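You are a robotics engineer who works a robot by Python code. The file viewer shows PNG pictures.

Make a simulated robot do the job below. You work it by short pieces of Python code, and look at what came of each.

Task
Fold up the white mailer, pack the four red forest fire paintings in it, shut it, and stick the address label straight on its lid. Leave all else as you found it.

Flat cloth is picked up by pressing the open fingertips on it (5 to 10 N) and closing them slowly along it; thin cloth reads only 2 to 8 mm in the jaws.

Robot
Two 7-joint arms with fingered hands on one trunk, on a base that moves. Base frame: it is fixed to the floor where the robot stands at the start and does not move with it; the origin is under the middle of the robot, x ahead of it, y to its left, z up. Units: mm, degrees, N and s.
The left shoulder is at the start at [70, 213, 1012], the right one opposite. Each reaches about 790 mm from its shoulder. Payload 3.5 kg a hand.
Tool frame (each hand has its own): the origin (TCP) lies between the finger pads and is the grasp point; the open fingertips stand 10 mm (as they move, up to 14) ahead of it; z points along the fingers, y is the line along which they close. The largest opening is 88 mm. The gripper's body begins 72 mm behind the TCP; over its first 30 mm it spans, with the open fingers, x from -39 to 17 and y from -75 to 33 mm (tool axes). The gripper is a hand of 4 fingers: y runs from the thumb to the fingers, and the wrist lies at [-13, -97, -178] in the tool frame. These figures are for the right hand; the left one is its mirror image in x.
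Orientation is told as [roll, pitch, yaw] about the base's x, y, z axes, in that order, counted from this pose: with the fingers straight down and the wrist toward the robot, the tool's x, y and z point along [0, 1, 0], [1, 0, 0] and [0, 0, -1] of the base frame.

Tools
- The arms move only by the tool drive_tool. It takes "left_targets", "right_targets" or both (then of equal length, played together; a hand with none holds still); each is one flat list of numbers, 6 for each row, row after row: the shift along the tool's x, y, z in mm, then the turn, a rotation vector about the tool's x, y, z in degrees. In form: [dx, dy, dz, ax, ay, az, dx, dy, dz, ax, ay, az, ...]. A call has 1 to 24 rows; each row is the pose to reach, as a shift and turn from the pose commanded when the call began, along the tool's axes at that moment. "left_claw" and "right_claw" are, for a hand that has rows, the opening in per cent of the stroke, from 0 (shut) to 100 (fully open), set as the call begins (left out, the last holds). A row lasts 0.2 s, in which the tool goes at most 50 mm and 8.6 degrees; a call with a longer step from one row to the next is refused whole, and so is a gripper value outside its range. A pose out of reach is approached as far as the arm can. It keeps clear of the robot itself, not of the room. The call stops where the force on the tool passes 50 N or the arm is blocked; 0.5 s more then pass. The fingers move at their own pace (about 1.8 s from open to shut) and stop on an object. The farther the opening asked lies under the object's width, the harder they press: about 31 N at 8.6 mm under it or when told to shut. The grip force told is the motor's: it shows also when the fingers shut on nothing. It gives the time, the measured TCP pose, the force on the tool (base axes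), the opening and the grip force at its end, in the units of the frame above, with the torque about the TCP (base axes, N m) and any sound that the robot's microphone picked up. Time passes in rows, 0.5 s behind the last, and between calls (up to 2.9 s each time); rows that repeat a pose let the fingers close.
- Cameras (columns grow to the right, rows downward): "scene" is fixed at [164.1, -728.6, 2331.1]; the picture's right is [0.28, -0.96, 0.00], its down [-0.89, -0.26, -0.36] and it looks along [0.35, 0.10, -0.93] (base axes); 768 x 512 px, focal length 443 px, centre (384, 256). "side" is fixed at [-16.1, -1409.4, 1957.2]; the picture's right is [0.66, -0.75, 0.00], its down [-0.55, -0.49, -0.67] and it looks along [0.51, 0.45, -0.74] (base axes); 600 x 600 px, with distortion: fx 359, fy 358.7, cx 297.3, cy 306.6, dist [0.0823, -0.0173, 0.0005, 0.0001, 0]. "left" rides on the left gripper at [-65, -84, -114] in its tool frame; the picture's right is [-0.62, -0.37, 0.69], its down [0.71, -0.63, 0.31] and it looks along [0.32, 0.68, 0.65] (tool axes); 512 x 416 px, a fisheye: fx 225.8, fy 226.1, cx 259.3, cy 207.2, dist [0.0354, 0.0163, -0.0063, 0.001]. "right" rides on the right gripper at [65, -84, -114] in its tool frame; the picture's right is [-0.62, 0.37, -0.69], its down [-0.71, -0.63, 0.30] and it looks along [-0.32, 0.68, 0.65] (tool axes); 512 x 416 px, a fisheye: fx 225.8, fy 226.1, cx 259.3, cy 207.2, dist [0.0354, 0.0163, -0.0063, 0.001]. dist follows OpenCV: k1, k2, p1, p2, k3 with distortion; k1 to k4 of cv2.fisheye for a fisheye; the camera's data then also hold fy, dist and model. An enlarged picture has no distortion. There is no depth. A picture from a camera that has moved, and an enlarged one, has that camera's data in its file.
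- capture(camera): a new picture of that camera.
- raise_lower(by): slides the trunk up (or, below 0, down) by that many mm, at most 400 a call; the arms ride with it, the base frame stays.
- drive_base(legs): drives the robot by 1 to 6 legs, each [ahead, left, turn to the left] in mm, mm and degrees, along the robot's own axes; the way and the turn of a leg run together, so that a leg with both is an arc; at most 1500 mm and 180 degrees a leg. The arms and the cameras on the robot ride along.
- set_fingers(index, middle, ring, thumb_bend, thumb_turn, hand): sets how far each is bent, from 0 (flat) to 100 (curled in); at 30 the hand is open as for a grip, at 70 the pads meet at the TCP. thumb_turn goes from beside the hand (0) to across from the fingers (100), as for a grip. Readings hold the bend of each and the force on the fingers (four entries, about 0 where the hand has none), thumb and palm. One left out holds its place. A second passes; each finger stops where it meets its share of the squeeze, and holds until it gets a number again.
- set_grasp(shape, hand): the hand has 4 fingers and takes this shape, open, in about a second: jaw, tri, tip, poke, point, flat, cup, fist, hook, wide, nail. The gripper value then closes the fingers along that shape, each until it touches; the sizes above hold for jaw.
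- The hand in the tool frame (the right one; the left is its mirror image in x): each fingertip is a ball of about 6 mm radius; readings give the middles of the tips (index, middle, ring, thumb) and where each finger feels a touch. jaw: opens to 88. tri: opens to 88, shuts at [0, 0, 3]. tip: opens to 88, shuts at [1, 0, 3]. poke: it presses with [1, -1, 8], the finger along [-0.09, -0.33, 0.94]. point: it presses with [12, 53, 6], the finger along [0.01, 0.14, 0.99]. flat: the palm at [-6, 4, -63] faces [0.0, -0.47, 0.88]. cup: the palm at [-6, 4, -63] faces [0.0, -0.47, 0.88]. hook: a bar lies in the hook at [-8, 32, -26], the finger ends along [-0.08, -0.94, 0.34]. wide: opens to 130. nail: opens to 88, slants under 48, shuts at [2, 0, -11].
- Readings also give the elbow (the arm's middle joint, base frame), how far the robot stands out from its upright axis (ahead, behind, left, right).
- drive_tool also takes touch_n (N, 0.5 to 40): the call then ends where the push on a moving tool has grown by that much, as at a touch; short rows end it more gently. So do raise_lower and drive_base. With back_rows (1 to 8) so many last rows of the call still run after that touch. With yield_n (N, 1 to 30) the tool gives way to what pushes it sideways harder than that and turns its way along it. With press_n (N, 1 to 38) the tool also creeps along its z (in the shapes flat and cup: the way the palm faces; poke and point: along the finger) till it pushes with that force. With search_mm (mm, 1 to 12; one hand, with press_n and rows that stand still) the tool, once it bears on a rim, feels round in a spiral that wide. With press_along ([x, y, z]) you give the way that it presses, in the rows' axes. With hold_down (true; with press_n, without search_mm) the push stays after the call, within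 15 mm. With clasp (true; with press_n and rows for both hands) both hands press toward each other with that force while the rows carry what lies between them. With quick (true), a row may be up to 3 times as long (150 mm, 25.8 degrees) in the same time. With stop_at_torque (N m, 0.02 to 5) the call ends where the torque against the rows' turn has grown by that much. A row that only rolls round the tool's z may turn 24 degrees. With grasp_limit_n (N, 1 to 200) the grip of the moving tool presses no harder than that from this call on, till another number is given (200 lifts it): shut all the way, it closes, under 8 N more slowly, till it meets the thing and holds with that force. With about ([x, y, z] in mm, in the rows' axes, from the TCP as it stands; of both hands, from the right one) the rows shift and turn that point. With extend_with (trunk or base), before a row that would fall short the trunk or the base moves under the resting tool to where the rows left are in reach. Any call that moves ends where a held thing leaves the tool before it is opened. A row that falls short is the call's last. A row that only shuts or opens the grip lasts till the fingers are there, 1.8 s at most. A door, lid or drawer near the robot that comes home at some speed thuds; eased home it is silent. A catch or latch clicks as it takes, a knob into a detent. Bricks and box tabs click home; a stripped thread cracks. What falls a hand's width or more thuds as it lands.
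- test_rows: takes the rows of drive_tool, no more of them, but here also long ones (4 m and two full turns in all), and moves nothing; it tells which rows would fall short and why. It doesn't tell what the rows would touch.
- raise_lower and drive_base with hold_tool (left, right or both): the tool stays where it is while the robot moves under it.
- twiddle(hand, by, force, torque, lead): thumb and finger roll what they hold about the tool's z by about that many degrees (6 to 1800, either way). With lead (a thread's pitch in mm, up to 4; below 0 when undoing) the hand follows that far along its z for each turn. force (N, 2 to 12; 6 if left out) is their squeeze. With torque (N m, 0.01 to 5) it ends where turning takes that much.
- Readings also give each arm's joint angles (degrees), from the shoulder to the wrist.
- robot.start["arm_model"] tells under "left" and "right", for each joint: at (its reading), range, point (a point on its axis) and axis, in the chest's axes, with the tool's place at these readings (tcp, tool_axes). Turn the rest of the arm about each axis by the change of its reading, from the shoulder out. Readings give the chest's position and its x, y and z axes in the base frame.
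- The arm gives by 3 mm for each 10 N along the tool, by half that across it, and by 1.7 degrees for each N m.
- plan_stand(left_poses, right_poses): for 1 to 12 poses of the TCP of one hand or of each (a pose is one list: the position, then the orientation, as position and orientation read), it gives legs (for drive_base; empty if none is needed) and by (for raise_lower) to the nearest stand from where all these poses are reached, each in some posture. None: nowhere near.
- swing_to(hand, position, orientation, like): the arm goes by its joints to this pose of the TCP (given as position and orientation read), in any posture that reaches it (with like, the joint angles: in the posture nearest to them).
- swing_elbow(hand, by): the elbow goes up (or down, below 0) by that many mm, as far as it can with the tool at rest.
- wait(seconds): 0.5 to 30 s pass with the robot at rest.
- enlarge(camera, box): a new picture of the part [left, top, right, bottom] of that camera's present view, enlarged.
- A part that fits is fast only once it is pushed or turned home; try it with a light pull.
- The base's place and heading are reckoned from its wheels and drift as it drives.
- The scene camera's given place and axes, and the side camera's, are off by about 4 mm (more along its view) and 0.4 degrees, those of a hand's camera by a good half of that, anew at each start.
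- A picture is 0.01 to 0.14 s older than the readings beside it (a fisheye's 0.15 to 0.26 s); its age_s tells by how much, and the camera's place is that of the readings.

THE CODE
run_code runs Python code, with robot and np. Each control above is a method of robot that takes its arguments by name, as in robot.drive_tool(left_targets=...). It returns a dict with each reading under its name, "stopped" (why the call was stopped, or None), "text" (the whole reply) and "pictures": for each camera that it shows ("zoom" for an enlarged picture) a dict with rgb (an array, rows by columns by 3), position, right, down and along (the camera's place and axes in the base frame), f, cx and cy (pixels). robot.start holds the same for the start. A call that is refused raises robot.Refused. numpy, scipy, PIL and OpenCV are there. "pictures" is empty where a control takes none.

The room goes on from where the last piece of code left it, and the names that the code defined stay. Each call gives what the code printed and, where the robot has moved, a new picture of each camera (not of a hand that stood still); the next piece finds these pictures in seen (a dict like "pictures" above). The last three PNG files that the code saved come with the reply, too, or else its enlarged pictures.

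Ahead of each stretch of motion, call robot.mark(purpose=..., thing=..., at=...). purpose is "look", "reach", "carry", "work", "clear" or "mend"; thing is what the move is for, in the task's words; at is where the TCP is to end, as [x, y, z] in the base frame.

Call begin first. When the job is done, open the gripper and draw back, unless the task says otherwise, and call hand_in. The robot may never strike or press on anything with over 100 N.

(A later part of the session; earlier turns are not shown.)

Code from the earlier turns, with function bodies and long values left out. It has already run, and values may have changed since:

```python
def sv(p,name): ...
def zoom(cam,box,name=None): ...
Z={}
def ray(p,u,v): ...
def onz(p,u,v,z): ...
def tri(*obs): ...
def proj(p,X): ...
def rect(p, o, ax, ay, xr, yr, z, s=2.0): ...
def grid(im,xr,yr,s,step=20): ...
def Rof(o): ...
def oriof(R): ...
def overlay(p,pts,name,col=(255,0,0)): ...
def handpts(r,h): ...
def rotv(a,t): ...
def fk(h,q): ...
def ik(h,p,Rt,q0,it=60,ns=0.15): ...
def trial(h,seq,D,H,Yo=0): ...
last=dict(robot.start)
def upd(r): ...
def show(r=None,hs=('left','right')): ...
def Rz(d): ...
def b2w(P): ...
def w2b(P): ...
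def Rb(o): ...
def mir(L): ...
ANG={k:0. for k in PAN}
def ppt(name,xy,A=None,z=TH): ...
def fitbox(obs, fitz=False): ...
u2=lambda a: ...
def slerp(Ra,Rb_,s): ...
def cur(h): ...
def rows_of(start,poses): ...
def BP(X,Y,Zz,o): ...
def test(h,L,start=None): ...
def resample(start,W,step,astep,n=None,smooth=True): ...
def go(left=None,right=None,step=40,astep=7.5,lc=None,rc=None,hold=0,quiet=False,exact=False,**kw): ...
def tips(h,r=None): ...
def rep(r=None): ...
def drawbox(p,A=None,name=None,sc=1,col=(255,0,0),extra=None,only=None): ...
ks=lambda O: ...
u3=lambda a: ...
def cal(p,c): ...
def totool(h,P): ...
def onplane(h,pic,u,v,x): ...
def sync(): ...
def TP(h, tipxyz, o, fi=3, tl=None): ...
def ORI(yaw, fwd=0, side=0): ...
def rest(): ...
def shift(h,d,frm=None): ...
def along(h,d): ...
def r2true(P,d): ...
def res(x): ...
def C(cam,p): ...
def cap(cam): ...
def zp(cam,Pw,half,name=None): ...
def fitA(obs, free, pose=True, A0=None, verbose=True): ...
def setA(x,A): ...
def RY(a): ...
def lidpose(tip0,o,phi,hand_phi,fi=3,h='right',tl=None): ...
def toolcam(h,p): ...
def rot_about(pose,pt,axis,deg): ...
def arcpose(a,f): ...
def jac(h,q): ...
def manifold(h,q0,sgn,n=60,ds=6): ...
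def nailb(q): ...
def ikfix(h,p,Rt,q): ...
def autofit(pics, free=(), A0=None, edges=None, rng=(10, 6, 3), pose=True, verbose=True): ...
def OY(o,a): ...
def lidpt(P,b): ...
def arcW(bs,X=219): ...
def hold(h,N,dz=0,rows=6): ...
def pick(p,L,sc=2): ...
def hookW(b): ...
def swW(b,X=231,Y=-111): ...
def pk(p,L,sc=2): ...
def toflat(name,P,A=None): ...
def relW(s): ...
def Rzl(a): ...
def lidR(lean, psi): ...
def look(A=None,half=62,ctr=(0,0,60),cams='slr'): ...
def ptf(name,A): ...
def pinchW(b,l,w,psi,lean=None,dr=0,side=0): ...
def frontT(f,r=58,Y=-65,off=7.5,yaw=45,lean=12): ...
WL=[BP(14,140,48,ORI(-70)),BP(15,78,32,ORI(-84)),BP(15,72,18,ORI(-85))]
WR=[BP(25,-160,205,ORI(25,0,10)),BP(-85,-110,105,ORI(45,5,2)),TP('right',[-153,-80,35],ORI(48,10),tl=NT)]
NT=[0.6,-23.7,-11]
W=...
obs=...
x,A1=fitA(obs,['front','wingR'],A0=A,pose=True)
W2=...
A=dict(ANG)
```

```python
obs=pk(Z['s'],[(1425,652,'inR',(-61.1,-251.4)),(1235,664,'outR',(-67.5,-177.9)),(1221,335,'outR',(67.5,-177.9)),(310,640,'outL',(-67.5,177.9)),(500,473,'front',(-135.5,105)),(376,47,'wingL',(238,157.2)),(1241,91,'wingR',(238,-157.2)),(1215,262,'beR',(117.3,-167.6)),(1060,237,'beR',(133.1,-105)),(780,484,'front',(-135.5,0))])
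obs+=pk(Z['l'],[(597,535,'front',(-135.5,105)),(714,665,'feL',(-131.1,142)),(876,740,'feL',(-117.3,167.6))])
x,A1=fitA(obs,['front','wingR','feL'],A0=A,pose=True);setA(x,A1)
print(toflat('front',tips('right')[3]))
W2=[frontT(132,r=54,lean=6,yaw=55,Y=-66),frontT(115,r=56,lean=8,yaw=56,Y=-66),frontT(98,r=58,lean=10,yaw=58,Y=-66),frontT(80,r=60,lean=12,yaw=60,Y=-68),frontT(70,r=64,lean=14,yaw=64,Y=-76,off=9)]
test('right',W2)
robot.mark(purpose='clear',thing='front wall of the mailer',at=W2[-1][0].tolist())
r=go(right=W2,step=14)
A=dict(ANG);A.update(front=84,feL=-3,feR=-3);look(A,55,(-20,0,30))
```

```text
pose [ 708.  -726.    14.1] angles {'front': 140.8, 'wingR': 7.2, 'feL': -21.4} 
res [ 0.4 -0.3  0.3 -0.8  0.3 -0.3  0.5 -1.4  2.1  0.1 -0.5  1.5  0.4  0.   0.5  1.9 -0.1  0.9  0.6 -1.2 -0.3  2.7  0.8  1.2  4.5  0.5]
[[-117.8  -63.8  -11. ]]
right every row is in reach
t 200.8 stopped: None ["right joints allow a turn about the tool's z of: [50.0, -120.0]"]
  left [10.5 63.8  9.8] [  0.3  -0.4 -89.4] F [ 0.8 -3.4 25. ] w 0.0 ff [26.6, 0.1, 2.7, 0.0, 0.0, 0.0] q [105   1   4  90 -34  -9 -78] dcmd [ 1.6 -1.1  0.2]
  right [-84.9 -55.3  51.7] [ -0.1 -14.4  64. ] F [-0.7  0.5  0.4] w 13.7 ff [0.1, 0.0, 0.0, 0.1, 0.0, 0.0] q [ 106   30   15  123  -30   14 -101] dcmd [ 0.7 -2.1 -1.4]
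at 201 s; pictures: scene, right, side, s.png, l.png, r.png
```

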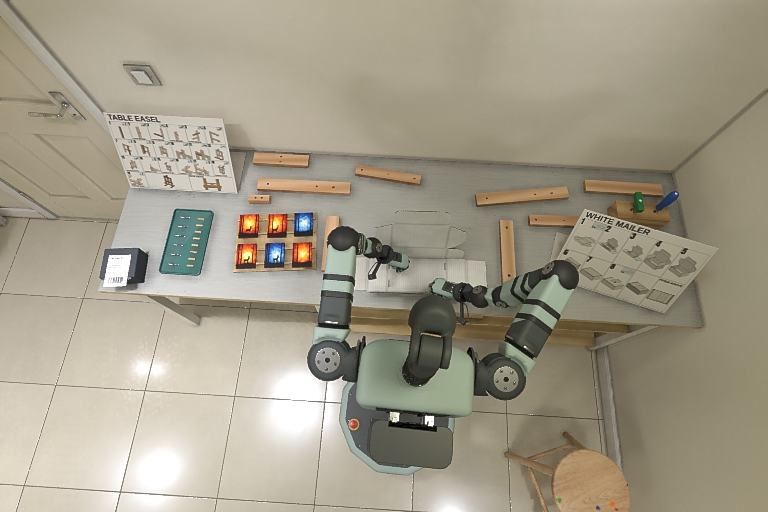

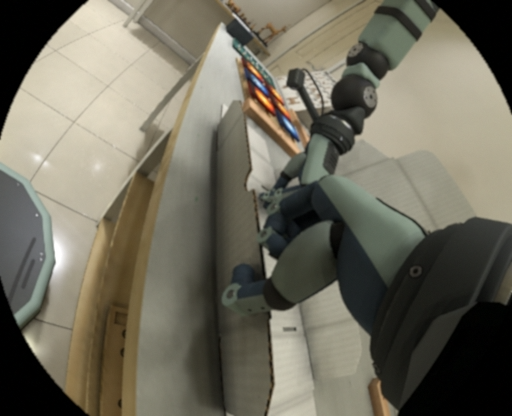

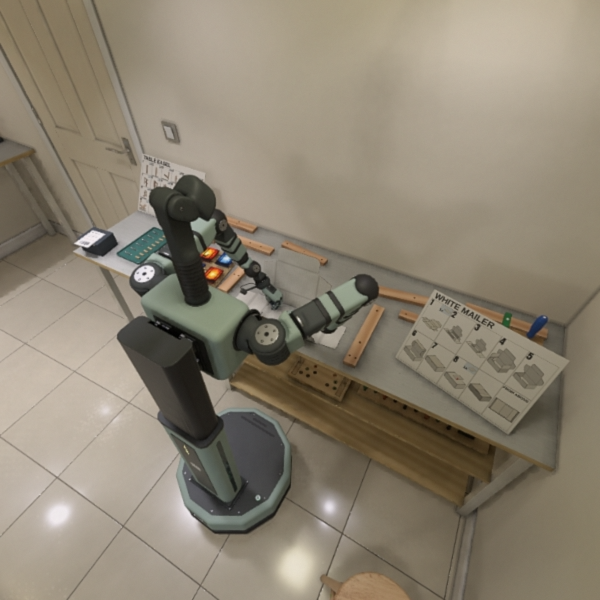

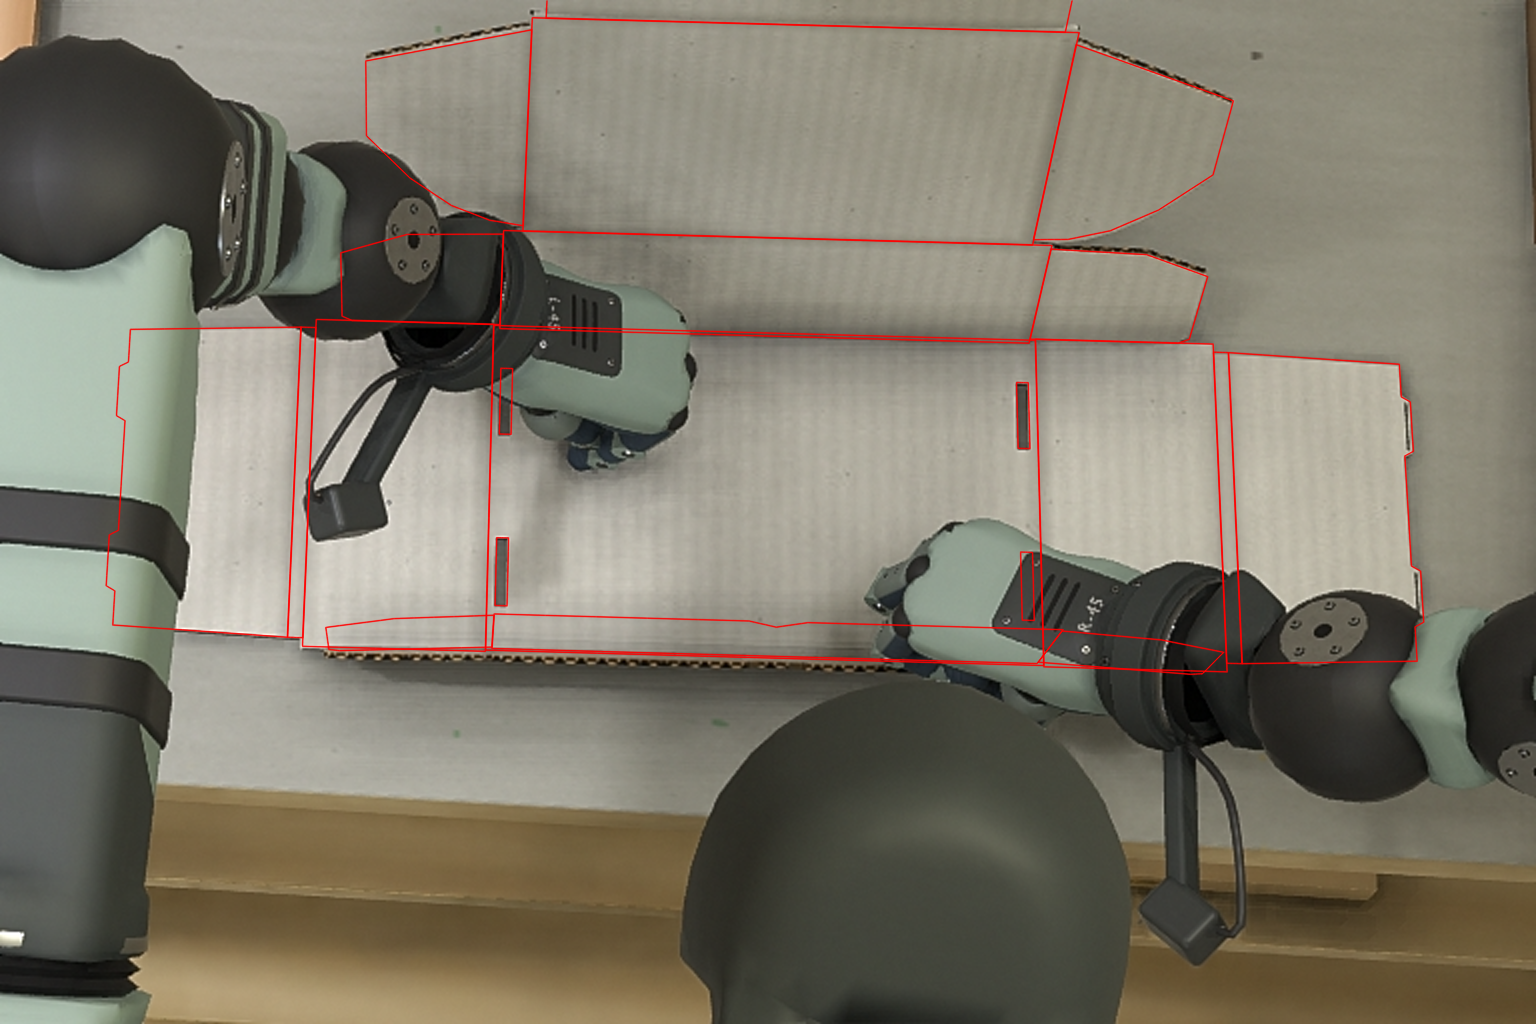

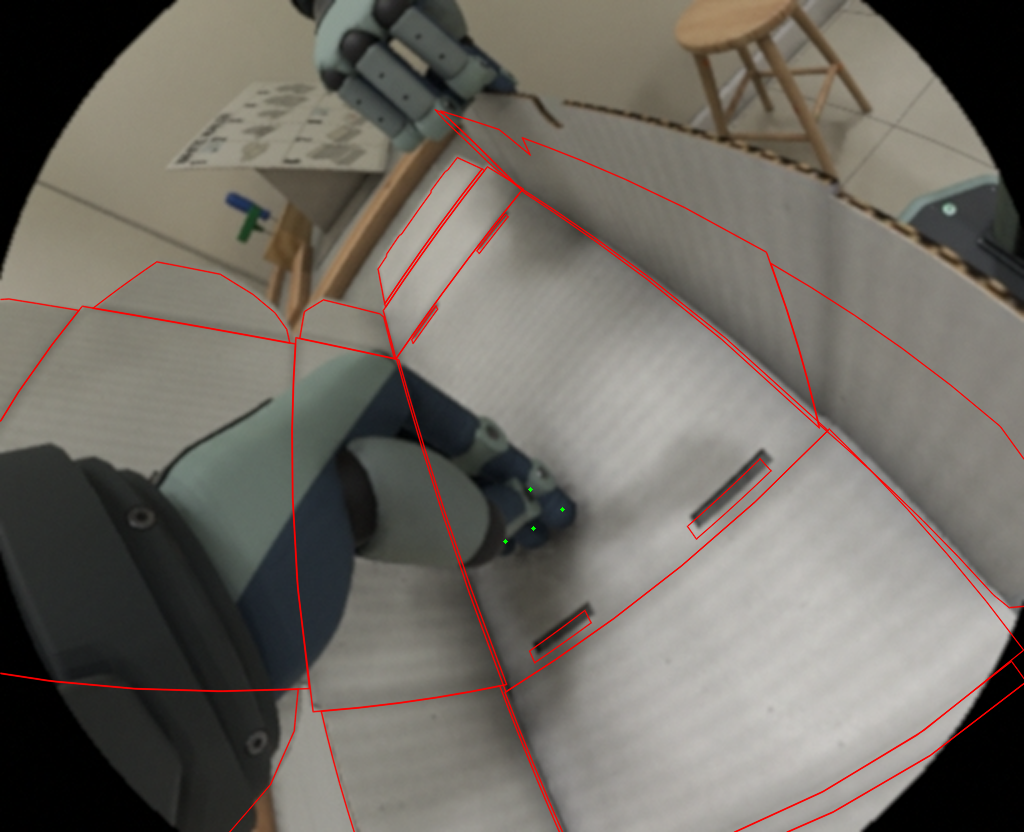

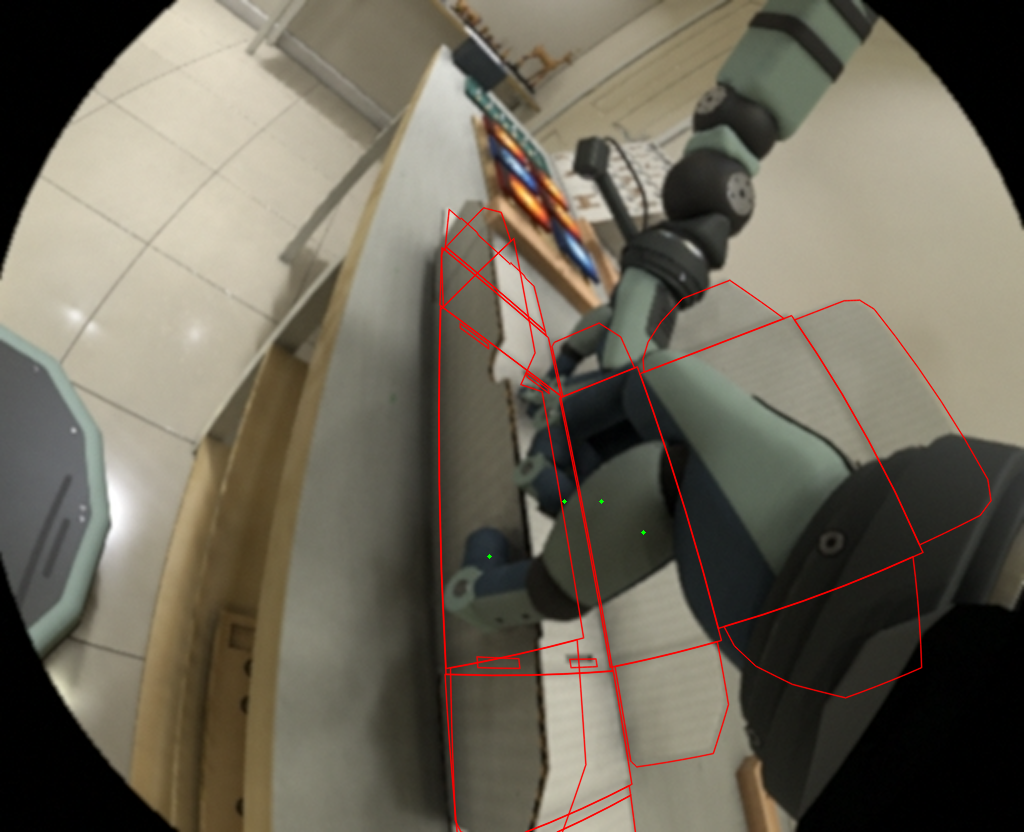

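```python
obs=pk(Z['s'],[(325,655,'feL',(-117.3,167.6)),(490,660,'front',(-135.5,105)),(1022,415,'bottom',(35.2,-102)),(502,571,'bottom',(-35.2,102)),(1399,364,'inR',(61.1,-251.4)),(303,647,'outL',(-67.5,177.9)),(366,57,'wingL',(238,157.2)),(1233,100,'wingR',(238,-157.2)),(1207,272,'beR',(117.3,-167.6))])
obs+=pk(Z['l'],[(836,181,'front',(-135.5,105))])
obs+=pk(Z['r'],[(545,780,'feR',(-131.1,-142))])
x,A1=fitA(obs,['front','back','feL'],A0=A,pose=True);setA(x,A1)
PT=[12,53,6]
def earT(name,e,wall,yaw,lean=20,d=46,h=27,off=7.5):
    A=dict(ANG);A[name]=e;sx=-1 if name[0]=='f' else 1;sy=-1 if name[2]=='R' else 1
    A['front' if sx<0 else 'back']=wall
    P=ppt(name,[sx*(67+h),sy*(105+d)],A,1-off)[0]
    return TP('right' if sy<0 else 'left',P,ORI(yaw,lean),tl=[-sy*PT[0],PT[1],PT[2]])
W=[shift('right',[-14,-22,16]),TP('right',[-104,-150,48],ORI(72,20),tl=PT)]
f0=ANG['front']
WE=[earT('feR',e,w,y) for e,w,y in [(-6,f0,72),(20,f0+3,74),(45,f0+5,78),(70,f0+3,82),(90,f0,86),(115,f0-4,90),(140,f0-8,94),(165,f0-11,98)]]
for w in WE: print(w2b(w[0]+w[1]@PT),w2b(w[0]))
test('right',W+WE)
robot.mark(purpose='reach',thing='front right ear of the mailer',at=W[-1][0].tolist())
r=go(right=W,step=30)
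r=upd(robot.set_grasp(shape='point',hand='right'));print(last['right_fingertips']);print(tips('right'))
look(None,62,(-20,-40,30))
```

```text
pose [ 708.  -726.3   14.2] angles {'front': 70.0, 'back': 77.4, 'feL': -1.0} 
res [ 0.1  0.   1.3 -0.2  0.6 -0.1 -0.1  0.3  0.1 -0.4 -0.  -0.1 -0.1  0.7 -0.1 -1.   0.1  1.2  0.2  1.1 -0.8 -1.1]
[ -87.8 -150.    22.1] [ -92.4 -203.     9.6]
[ -66.6 -150.8   29.3] [ -69.4 -203.9   16.8]
[ -47.7 -142.8   34.1] [ -46.8 -196.    21.6]
[ -36.  -127.8   38.7] [ -31.4 -180.8   26.2]
[ -33.  -112.5   42.1] [ -24.7 -165.1   29.6]
[-37.  -92.3  43.9] [ -25.  -144.2   31.4]
[-48.5 -74.6  41.4] [ -32.9 -125.5   28.9]
[-64.5 -62.5  34. ] [ -45.4 -112.2   21.5]
right every row is in reach
t 202.5 stopped: None ["right joints allow a turn about the tool's z of: [90.0, -110.0]"]
  left [10.7 63.9  9.7] [  0.3  -0.4 -89.5] F [ 1.5 -5.1 25. ] w 0.0 ff [26.4, 0.0, 2.6, 0.1, 0.0, 0.0] q [105   1   4  90 -34  -9 -78] dcmd [ 1.6 -1.2  0.1]
  right [-110.2 -205.8   33.9] [ -0.3 -20.4  72. ] F [-0.2 -0.1 -0.6] w 13.7 ff [0.0, 0.0, 0.0, 0.0, 0.0, 0.1] q [ 109   50   -3  109  -38  -23 -115] dcmd [-1.6 -2.8 -1.6]
[[11.6, 56.0, -0.7], [-7.9, -7.1, -44.1], [-21.3, -8.7, -46.5], [16.4, 28.2, -22.1]]
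[[-104.4 -152.    54.3]
 [-109.  -228.7   72.8]
 [ -97.  -235.    74.6]
 [-119.4 -182.4   64.6]]
at 204 s; pictures: scene, right, side, s.png, l.png, r.png
```

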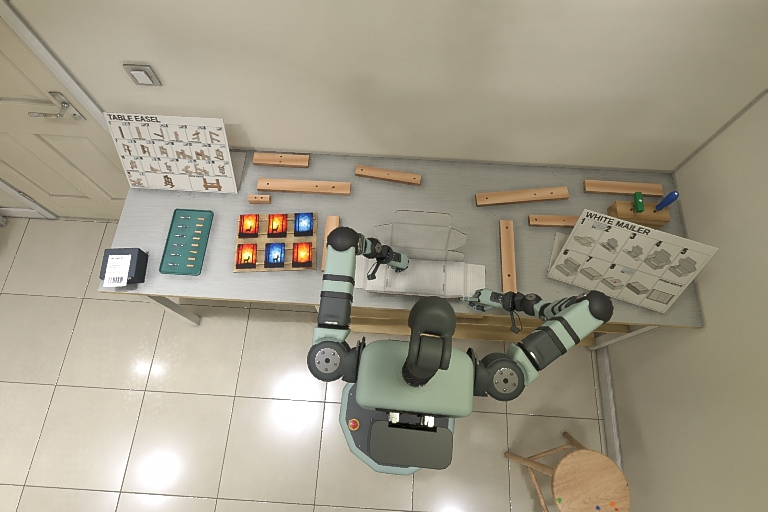

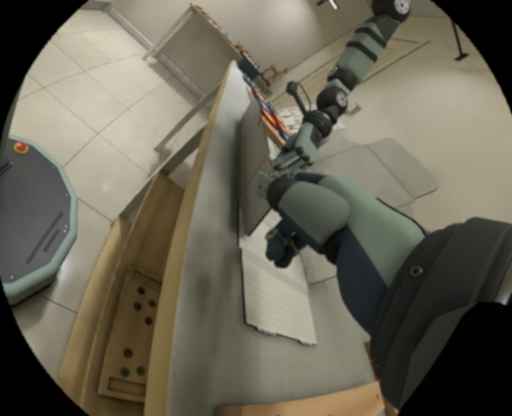

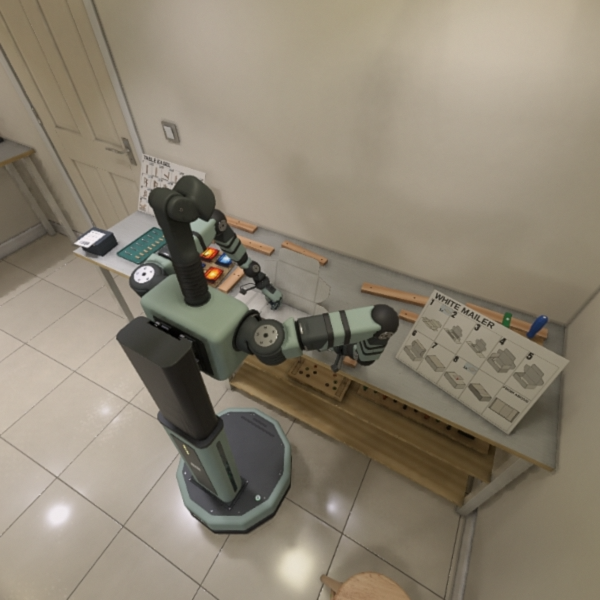

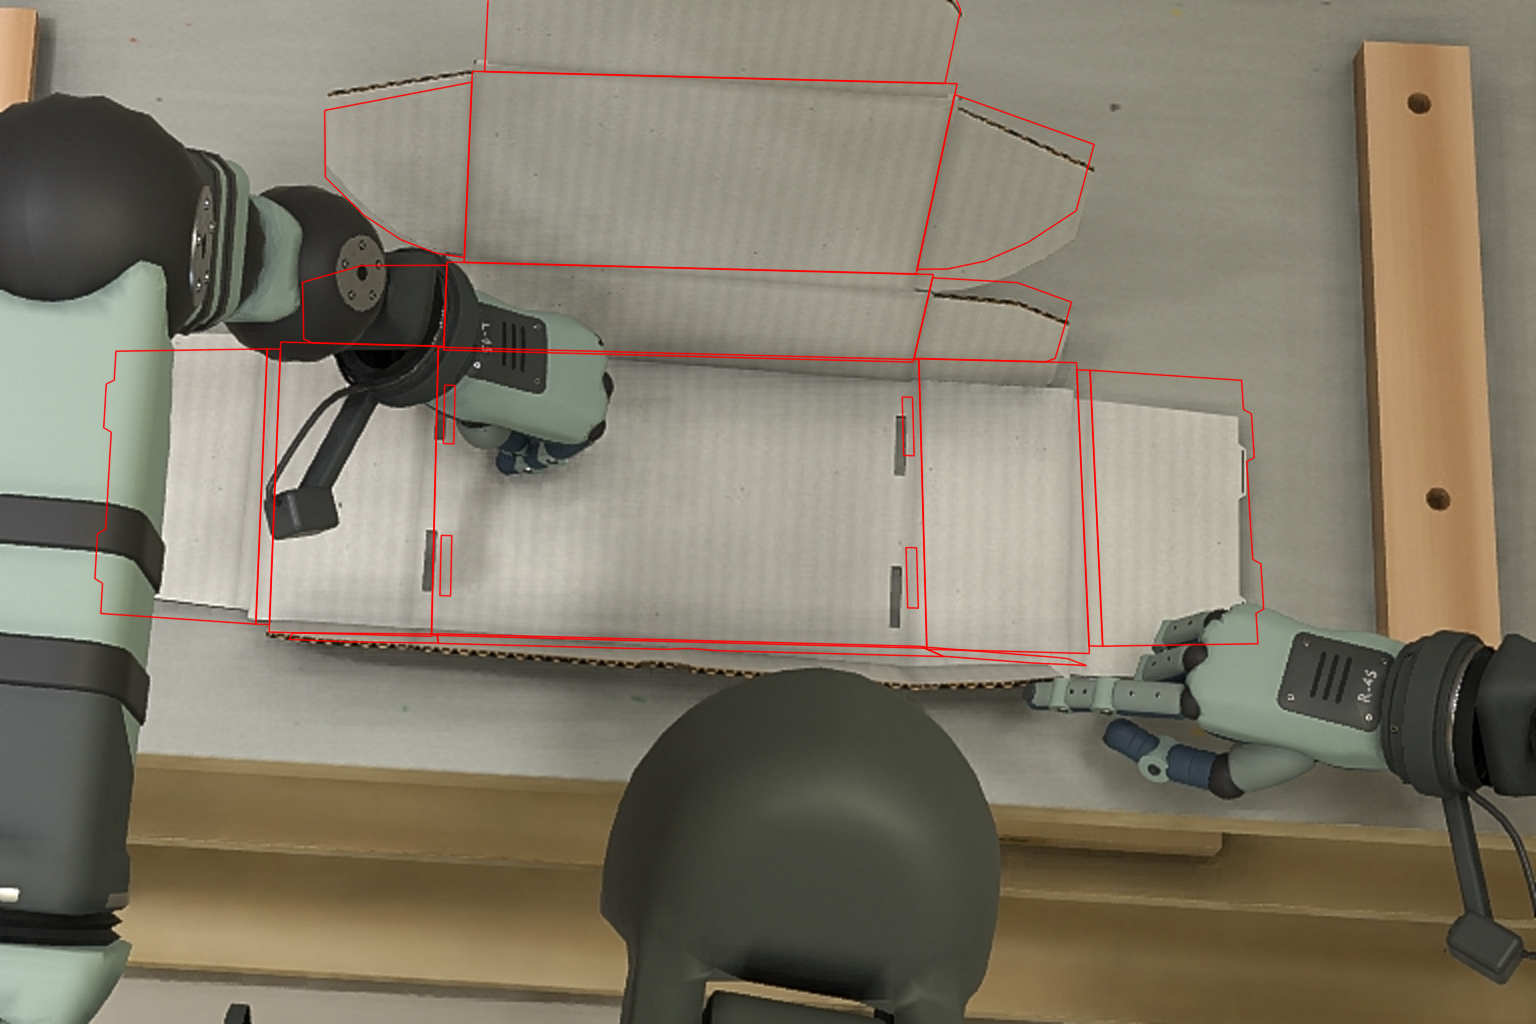

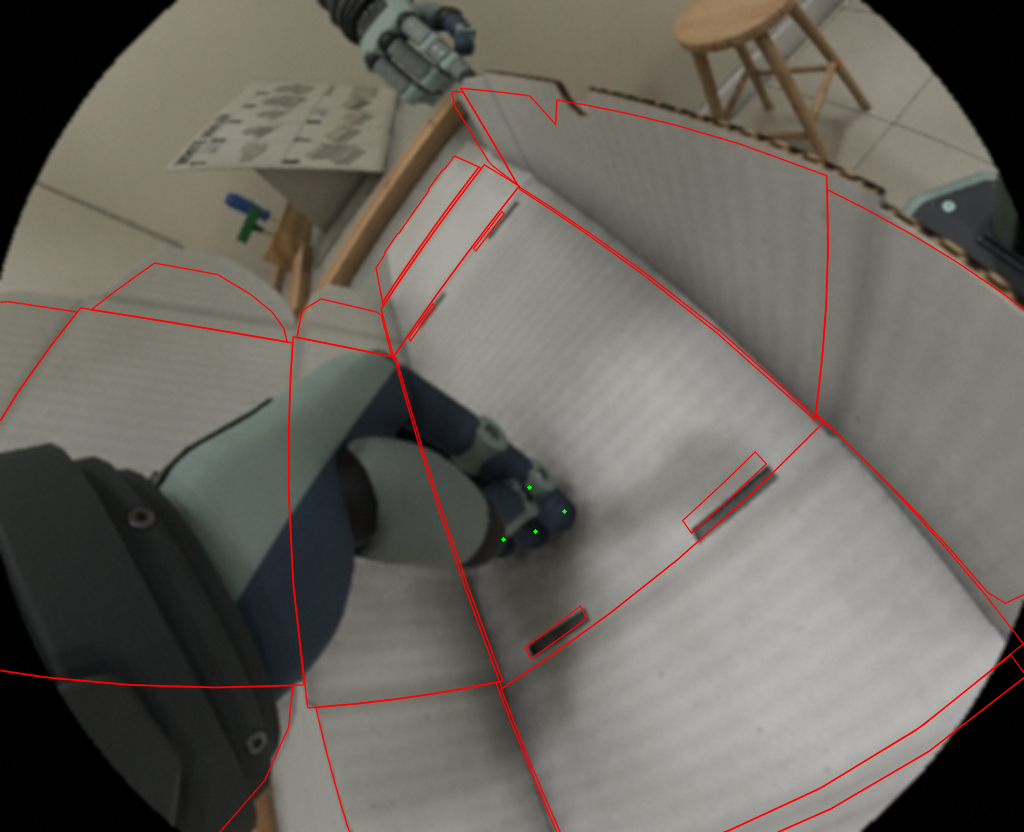

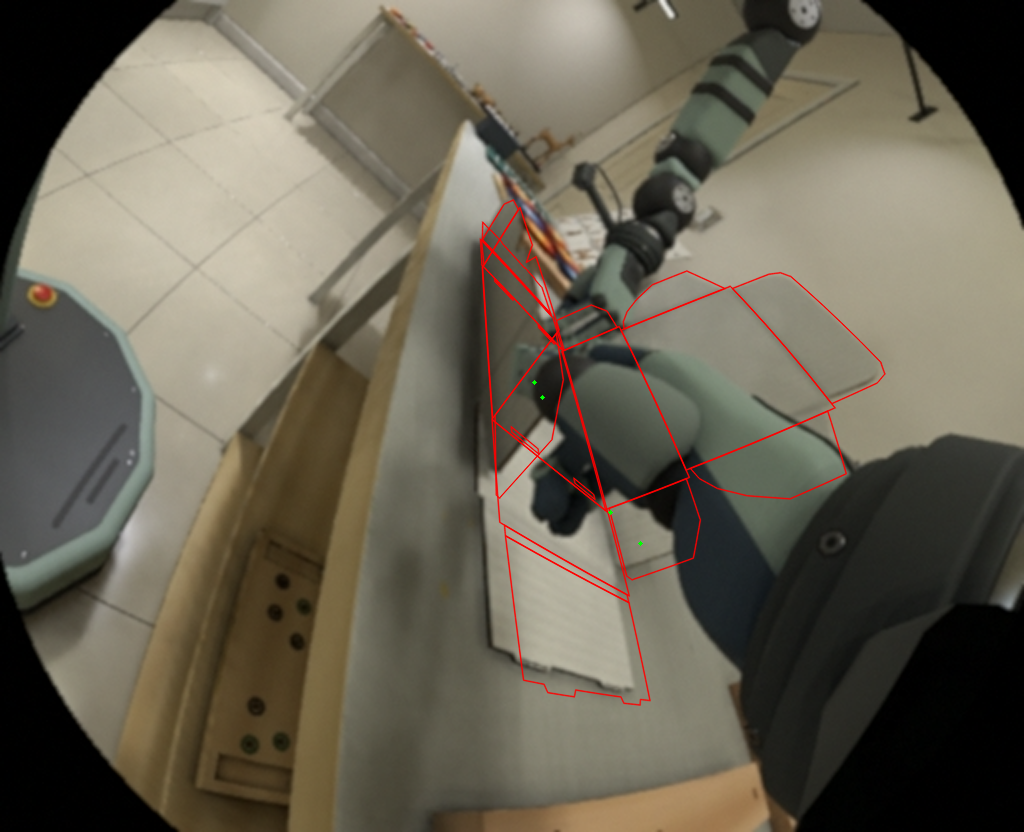

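```python
obs=pk(Z['s'],[(266,635,'feL',(-117.3,167.6)),(901,445,'bottom',(35.2,-102)),(895,597,'bottom',(-35.2,-102)),(429,560,'bottom',(-35.2,102)),(1238,417,'inR',(61.1,-251.4)),(1073,390,'outR',(67.5,-177.9)),(248,618,'outL',(-67.5,177.9)),(329,95,'wingL',(238,157.2)),(1093,169,'wingR',(238,-157.2)),(1068,323,'beR',(117.3,-167.6))])
obs+=pk(Z['l'],[(885,190,'front',(-135.5,105))])
obs+=pk(Z['r'],[(490,647,'inR',(-61.1,-251.4)),(633,689,'inR',(61.1,-251.4))])
x,A1=fitA(obs,['front','back','feL'],A0=ANG,pose=True);setA(x,A1)
rest();Z['r']=cap('right')
print(tips('right'));print(toflat('feR',tips('right')))
drawbox(Z['s'],A1,'s.png',2);drawbox(Z['r'],A1,'r.png',2);
```

```text
pose [ 702.9 -721.8   11. ] angles {'front': 67.3, 'back': 76.6, 'feL': -2.4} 
res [-0.5 -0.  -0.5  0.3 -0.   0.2 -0.2  0.3 -0.1  0.  -0.2  0.4  0.3 -0.1 -1.1  0.1  0.3 -0.6  0.3  2.4  0.8  2.   0.8  1.1  1.9  3.3]
[[ -92.4 -160.1   54.3]
 [ -92.4 -236.9   72.9]
 [ -80.1 -242.6   74.6]
 [-105.6 -191.4   64.6]]
[[-126.  -160.2    1. ]
 [-143.1 -236.5   12.2]
 [-139.9 -241.6   24.5]
 [-140.6 -191.8   -5.5]]
at 204 s; pictures: s.png, r.png
```

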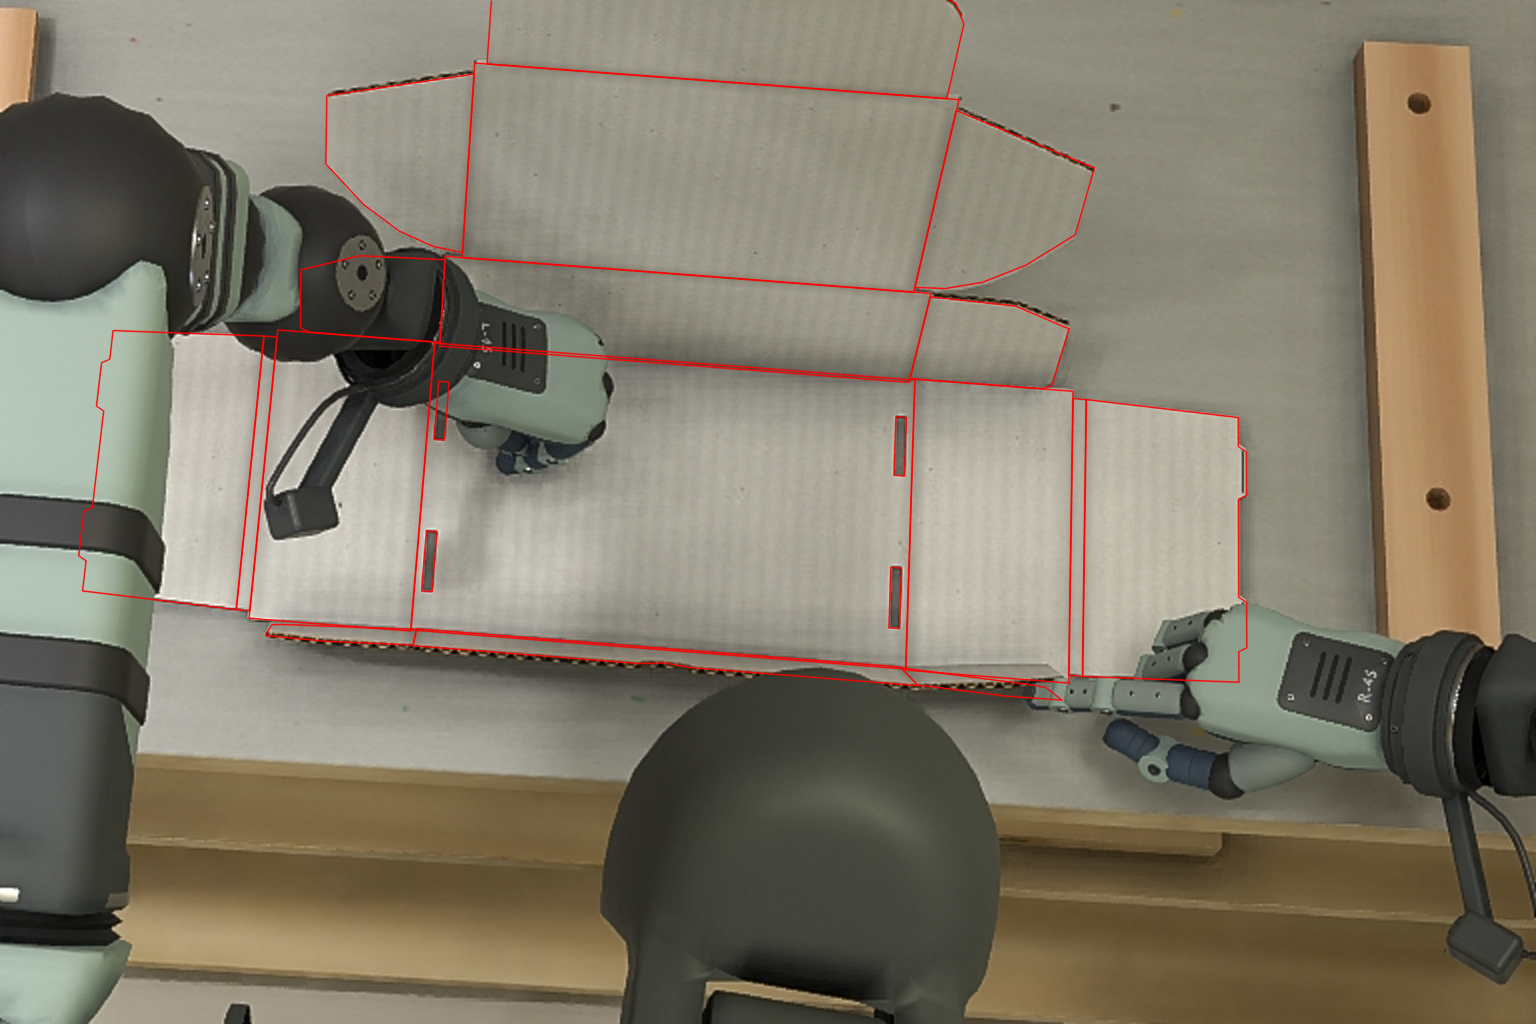

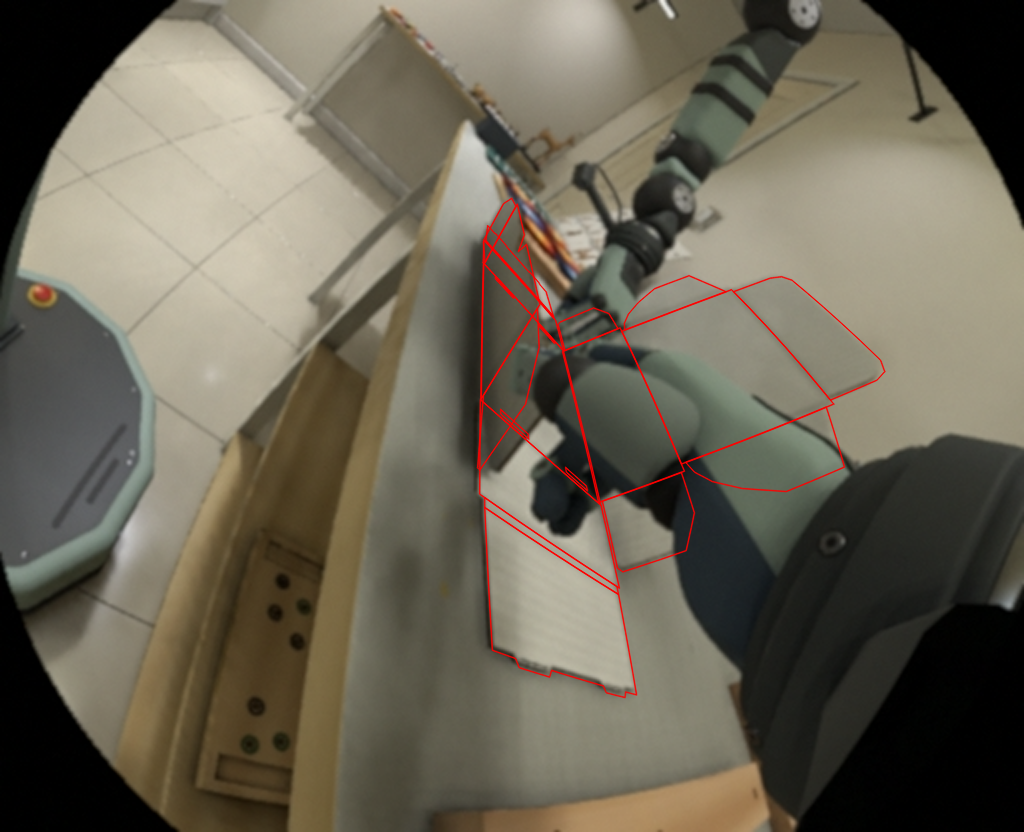

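```python
PT=[11.6,54.5,-0.3];f0=ANG['front']
W=[TP('right',[-99,-158,44],ORI(74,20),tl=PT),TP('right',[-91,-151,27],ORI(73,20),tl=PT)]
WE=[earT('feR',e,w,y) for e,w,y in [(5,f0+2,73),(25,f0+4,75),(45,f0+6,78),(70,f0+3,82),(90,f0,86),(115,f0-3,90),(140,f0-6,94),(163,f0-8,98)]]
test('right',W+WE)
robot.mark(purpose='work',thing='front right ear of the mailer',at=WE[-1][0].tolist())
r=go(right=W+WE,step=13)
print(last['right_fingertips']);print(tips('right')[0])
A=dict(ANG);A.update(feR=163,front=f0-8);look(A,55,(-20,-30,30))
```

```text
right every row is in reach
t 207.5 stopped: None ["right joints allow a turn about the tool's z of: [340.0, -110.0]"]
  left [11.7 60.8  7.2] [  0.4  -0.3 -86.2] F [ 0.3 -0.9 24.8] w 0.0 ff [21.7, 0.0, 6.1, 0.0, 0.0, 0.1] q [105   1   3  90 -34  -9 -78] dcmd [-0.6  0.2  0.1]
  right [ -41.  -114.    16.5] [ -0.4 -20.   97.9] F [ 1.6 -0.2 -0.2] w 0.0 ff [0.6, 0.0, 0.1, 0.1, 0.0, 0.1] q [  96   28   14   89  -37  -34 -107] dcmd [ 3.5 -1.8  0.7]
[[11.5, 53.5, -0.5], [-8.9, -5.2, -48.3], [-20.8, -8.2, -51.1], [15.3, 26.7, -23.3]]
[-59.3 -66.   35.2]
at 208 s; pictures: scene, right, side, s.png, l.png, r.png
```

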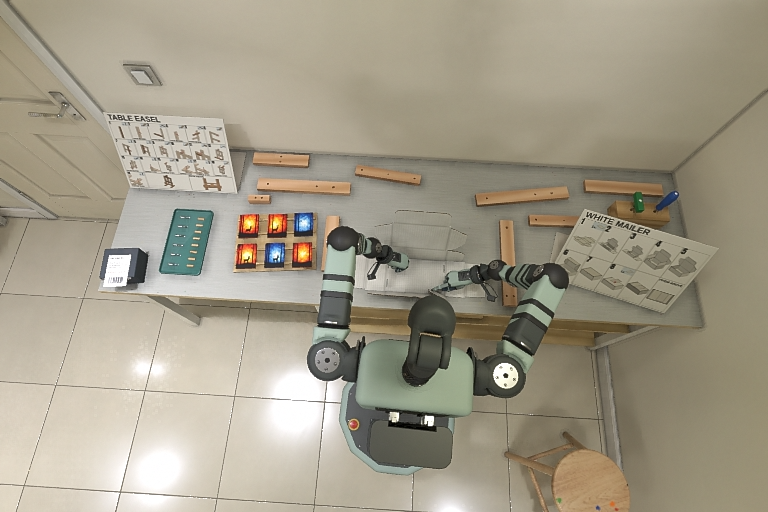

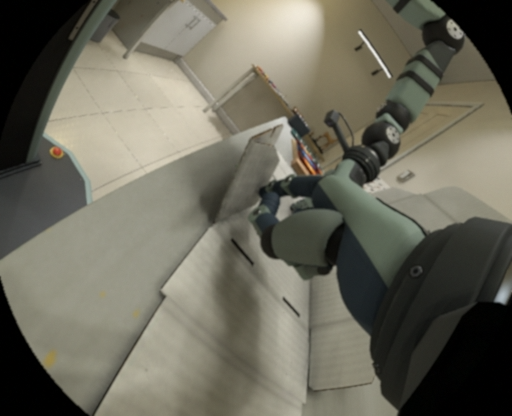

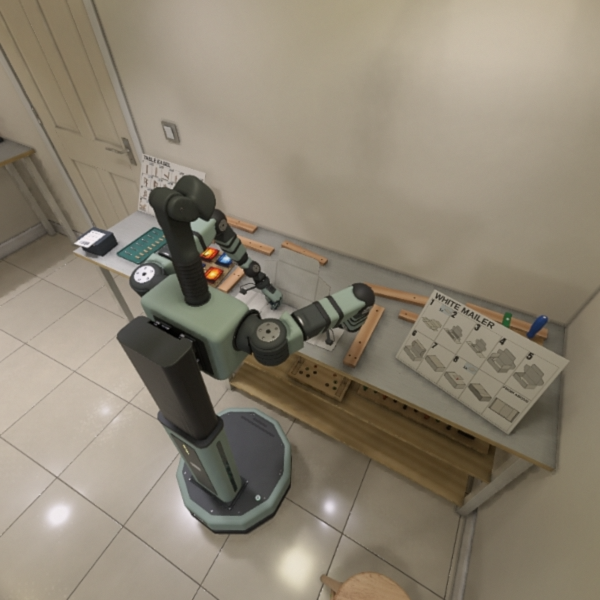

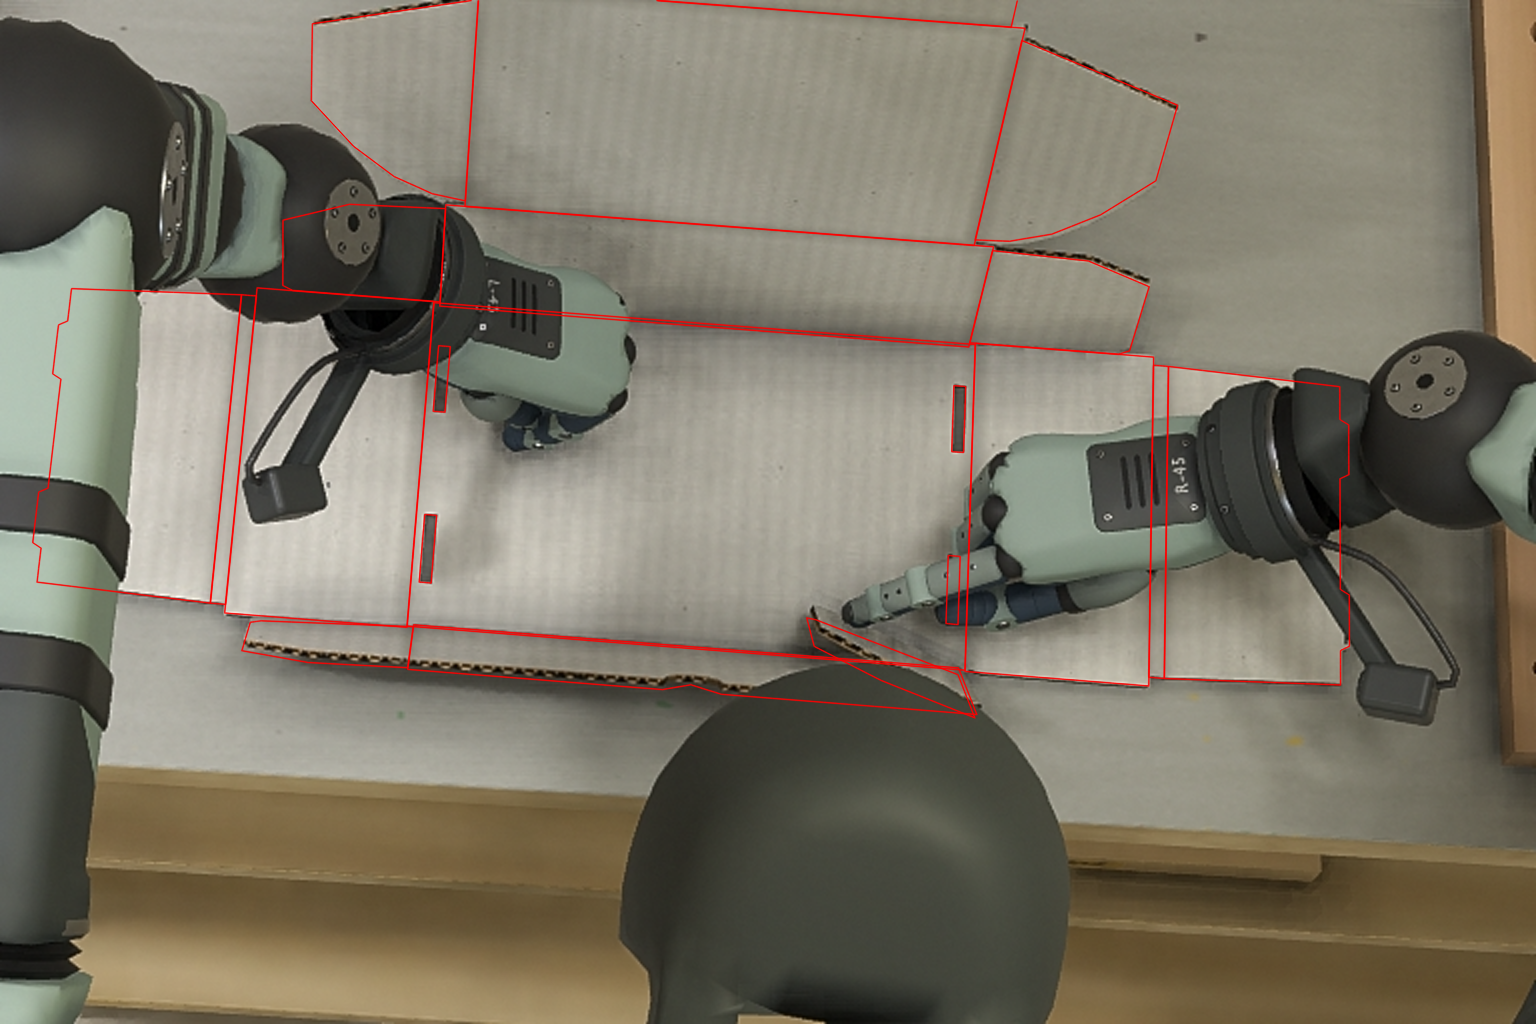

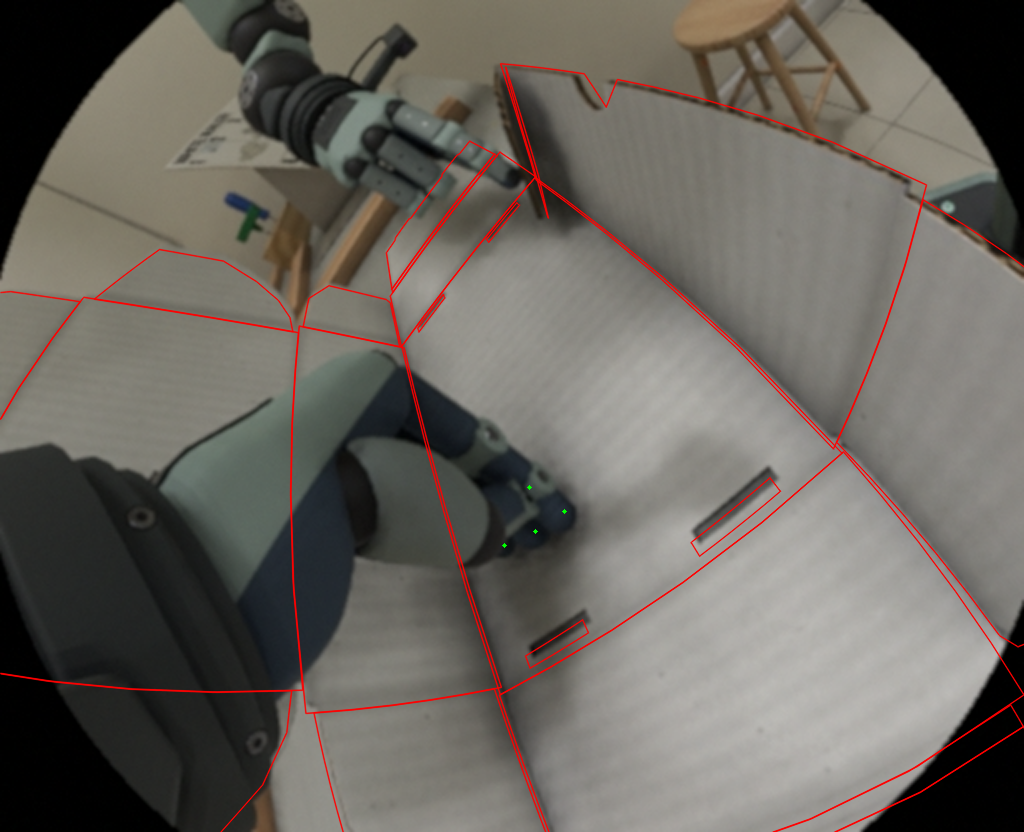

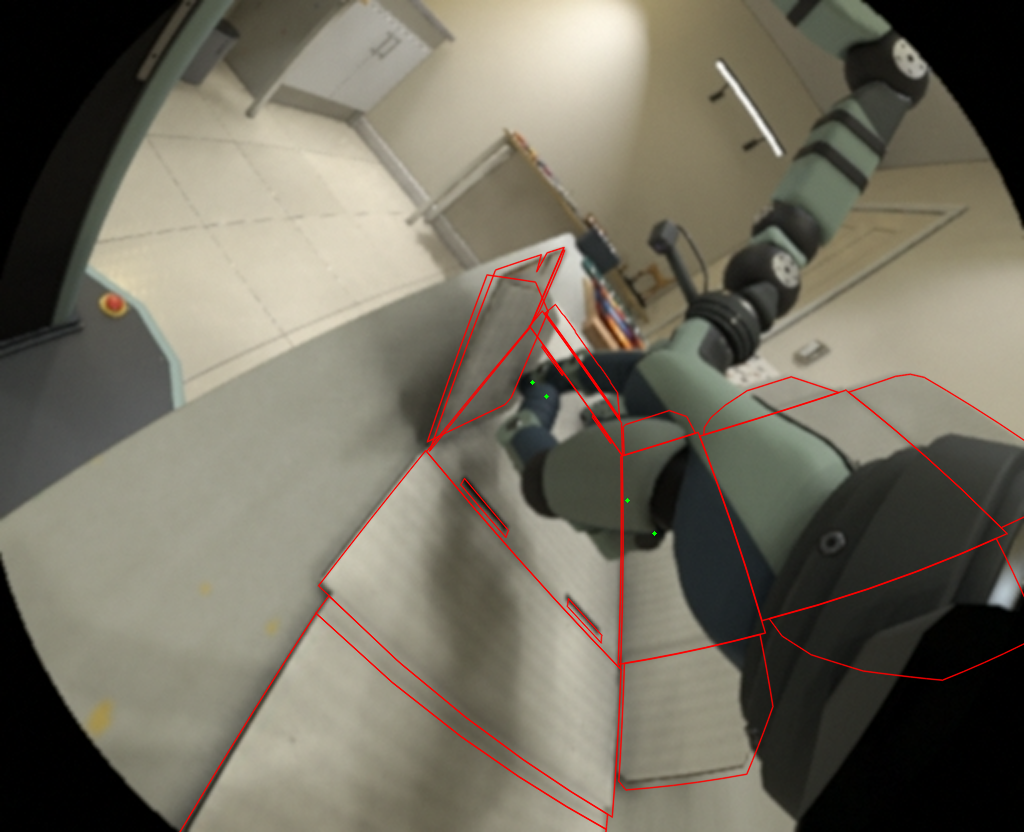

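```python
PT=[11.5,53.5,-0.5];b0=ANG['back']
W=[earT('feR',e,w,y) for e,w,y in [(135,f0-5,95),(105,f0-2,90),(78,f0,87)]]+[TP('right',P,ORI(y,20),tl=PT) for P,y in [([-15,-150,40],85),([30,-188,36],84),([82,-192,30],85),([92,-172,26],86)]]
WB=[earT('beR',e,w,y) for e,w,y in [(-8,b0,86),(20,b0+2,84),(45,b0+4,80),(70,b0+3,76),(90,b0,72),(115,b0-3,68),(140,b0-6,64),(166,b0-8,60)]]
for w in WB: print(w2b(w[0]+w[1]@PT),w2b(w[0]+w[1]@[65,-84,-114]),w2b(w[0]+w[1]@[-13,-97,-178]))
test('right',W+WB)
robot.mark(purpose='reach',thing='back right ear of the mailer',at=WB[0][0].tolist())
r=go(right=W+WB[:1],step=22)
A=dict(ANG);A.update(feR=80);look(A,55,(0,-50,30))
```

```text
[  86.7 -149.5   24. ] [  21.6 -313.4   83.7] [  97.1 -352.9  139.4]
[  63.8 -150.8   29.1] [  -6.9 -312.3   88.8] [  67.1 -354.4  144.5]
[  44.6 -142.8   32. ] [ -37.3 -299.    91.7] [  33.6 -346.1  147.4]
[  31.9 -127.8   34.9] [ -60.7 -277.9   94.5] [   6.8 -329.8  150.2]
[  28.5 -112.5   37.9] [ -74.3 -255.8   97.5] [ -10.6 -312.3  153.2]
[ 31.6 -92.3  39.5] [ -81.  -228.1   99.2] [ -21.4 -288.9  154.8]
[ 42.7 -74.6  38.2] [ -79.1 -202.1   97.8] [ -23.9 -267.   153.5]
[ 59.7 -62.2  32.8] [ -70.6 -180.9   92.4] [ -20.1 -249.5  148.1]
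right every row is in reach
t 211.0 stopped: None ["right joints allow a turn about the tool's z of: [190.0, -20.0]"]
  left [11.6 60.7  7.2] [  0.4  -0.2 -86.2] F [ 0.4  0.4 24.1] w 0.0 ff [20.8, 0.0, 5.8, 0.1, 0.1, 0.0] q [105   1   3  90 -34  -9 -78] dcmd [-0.6  0.2  0.1]
  right [  98.1 -202.8    5.3] [ -0.  -19.7  85.8] F [ 0.1  0.2 -0.1] w 80.7 ff [0.0, 0.0, 0.0, 0.0, 0.1, 0.0] q [ 73  31  41  38 -36 -62 -90] dcmd [ 3.4 -2.5  0.1]
at 211 s; pictures: scene, right, side, s.png, l.png, r.png
```

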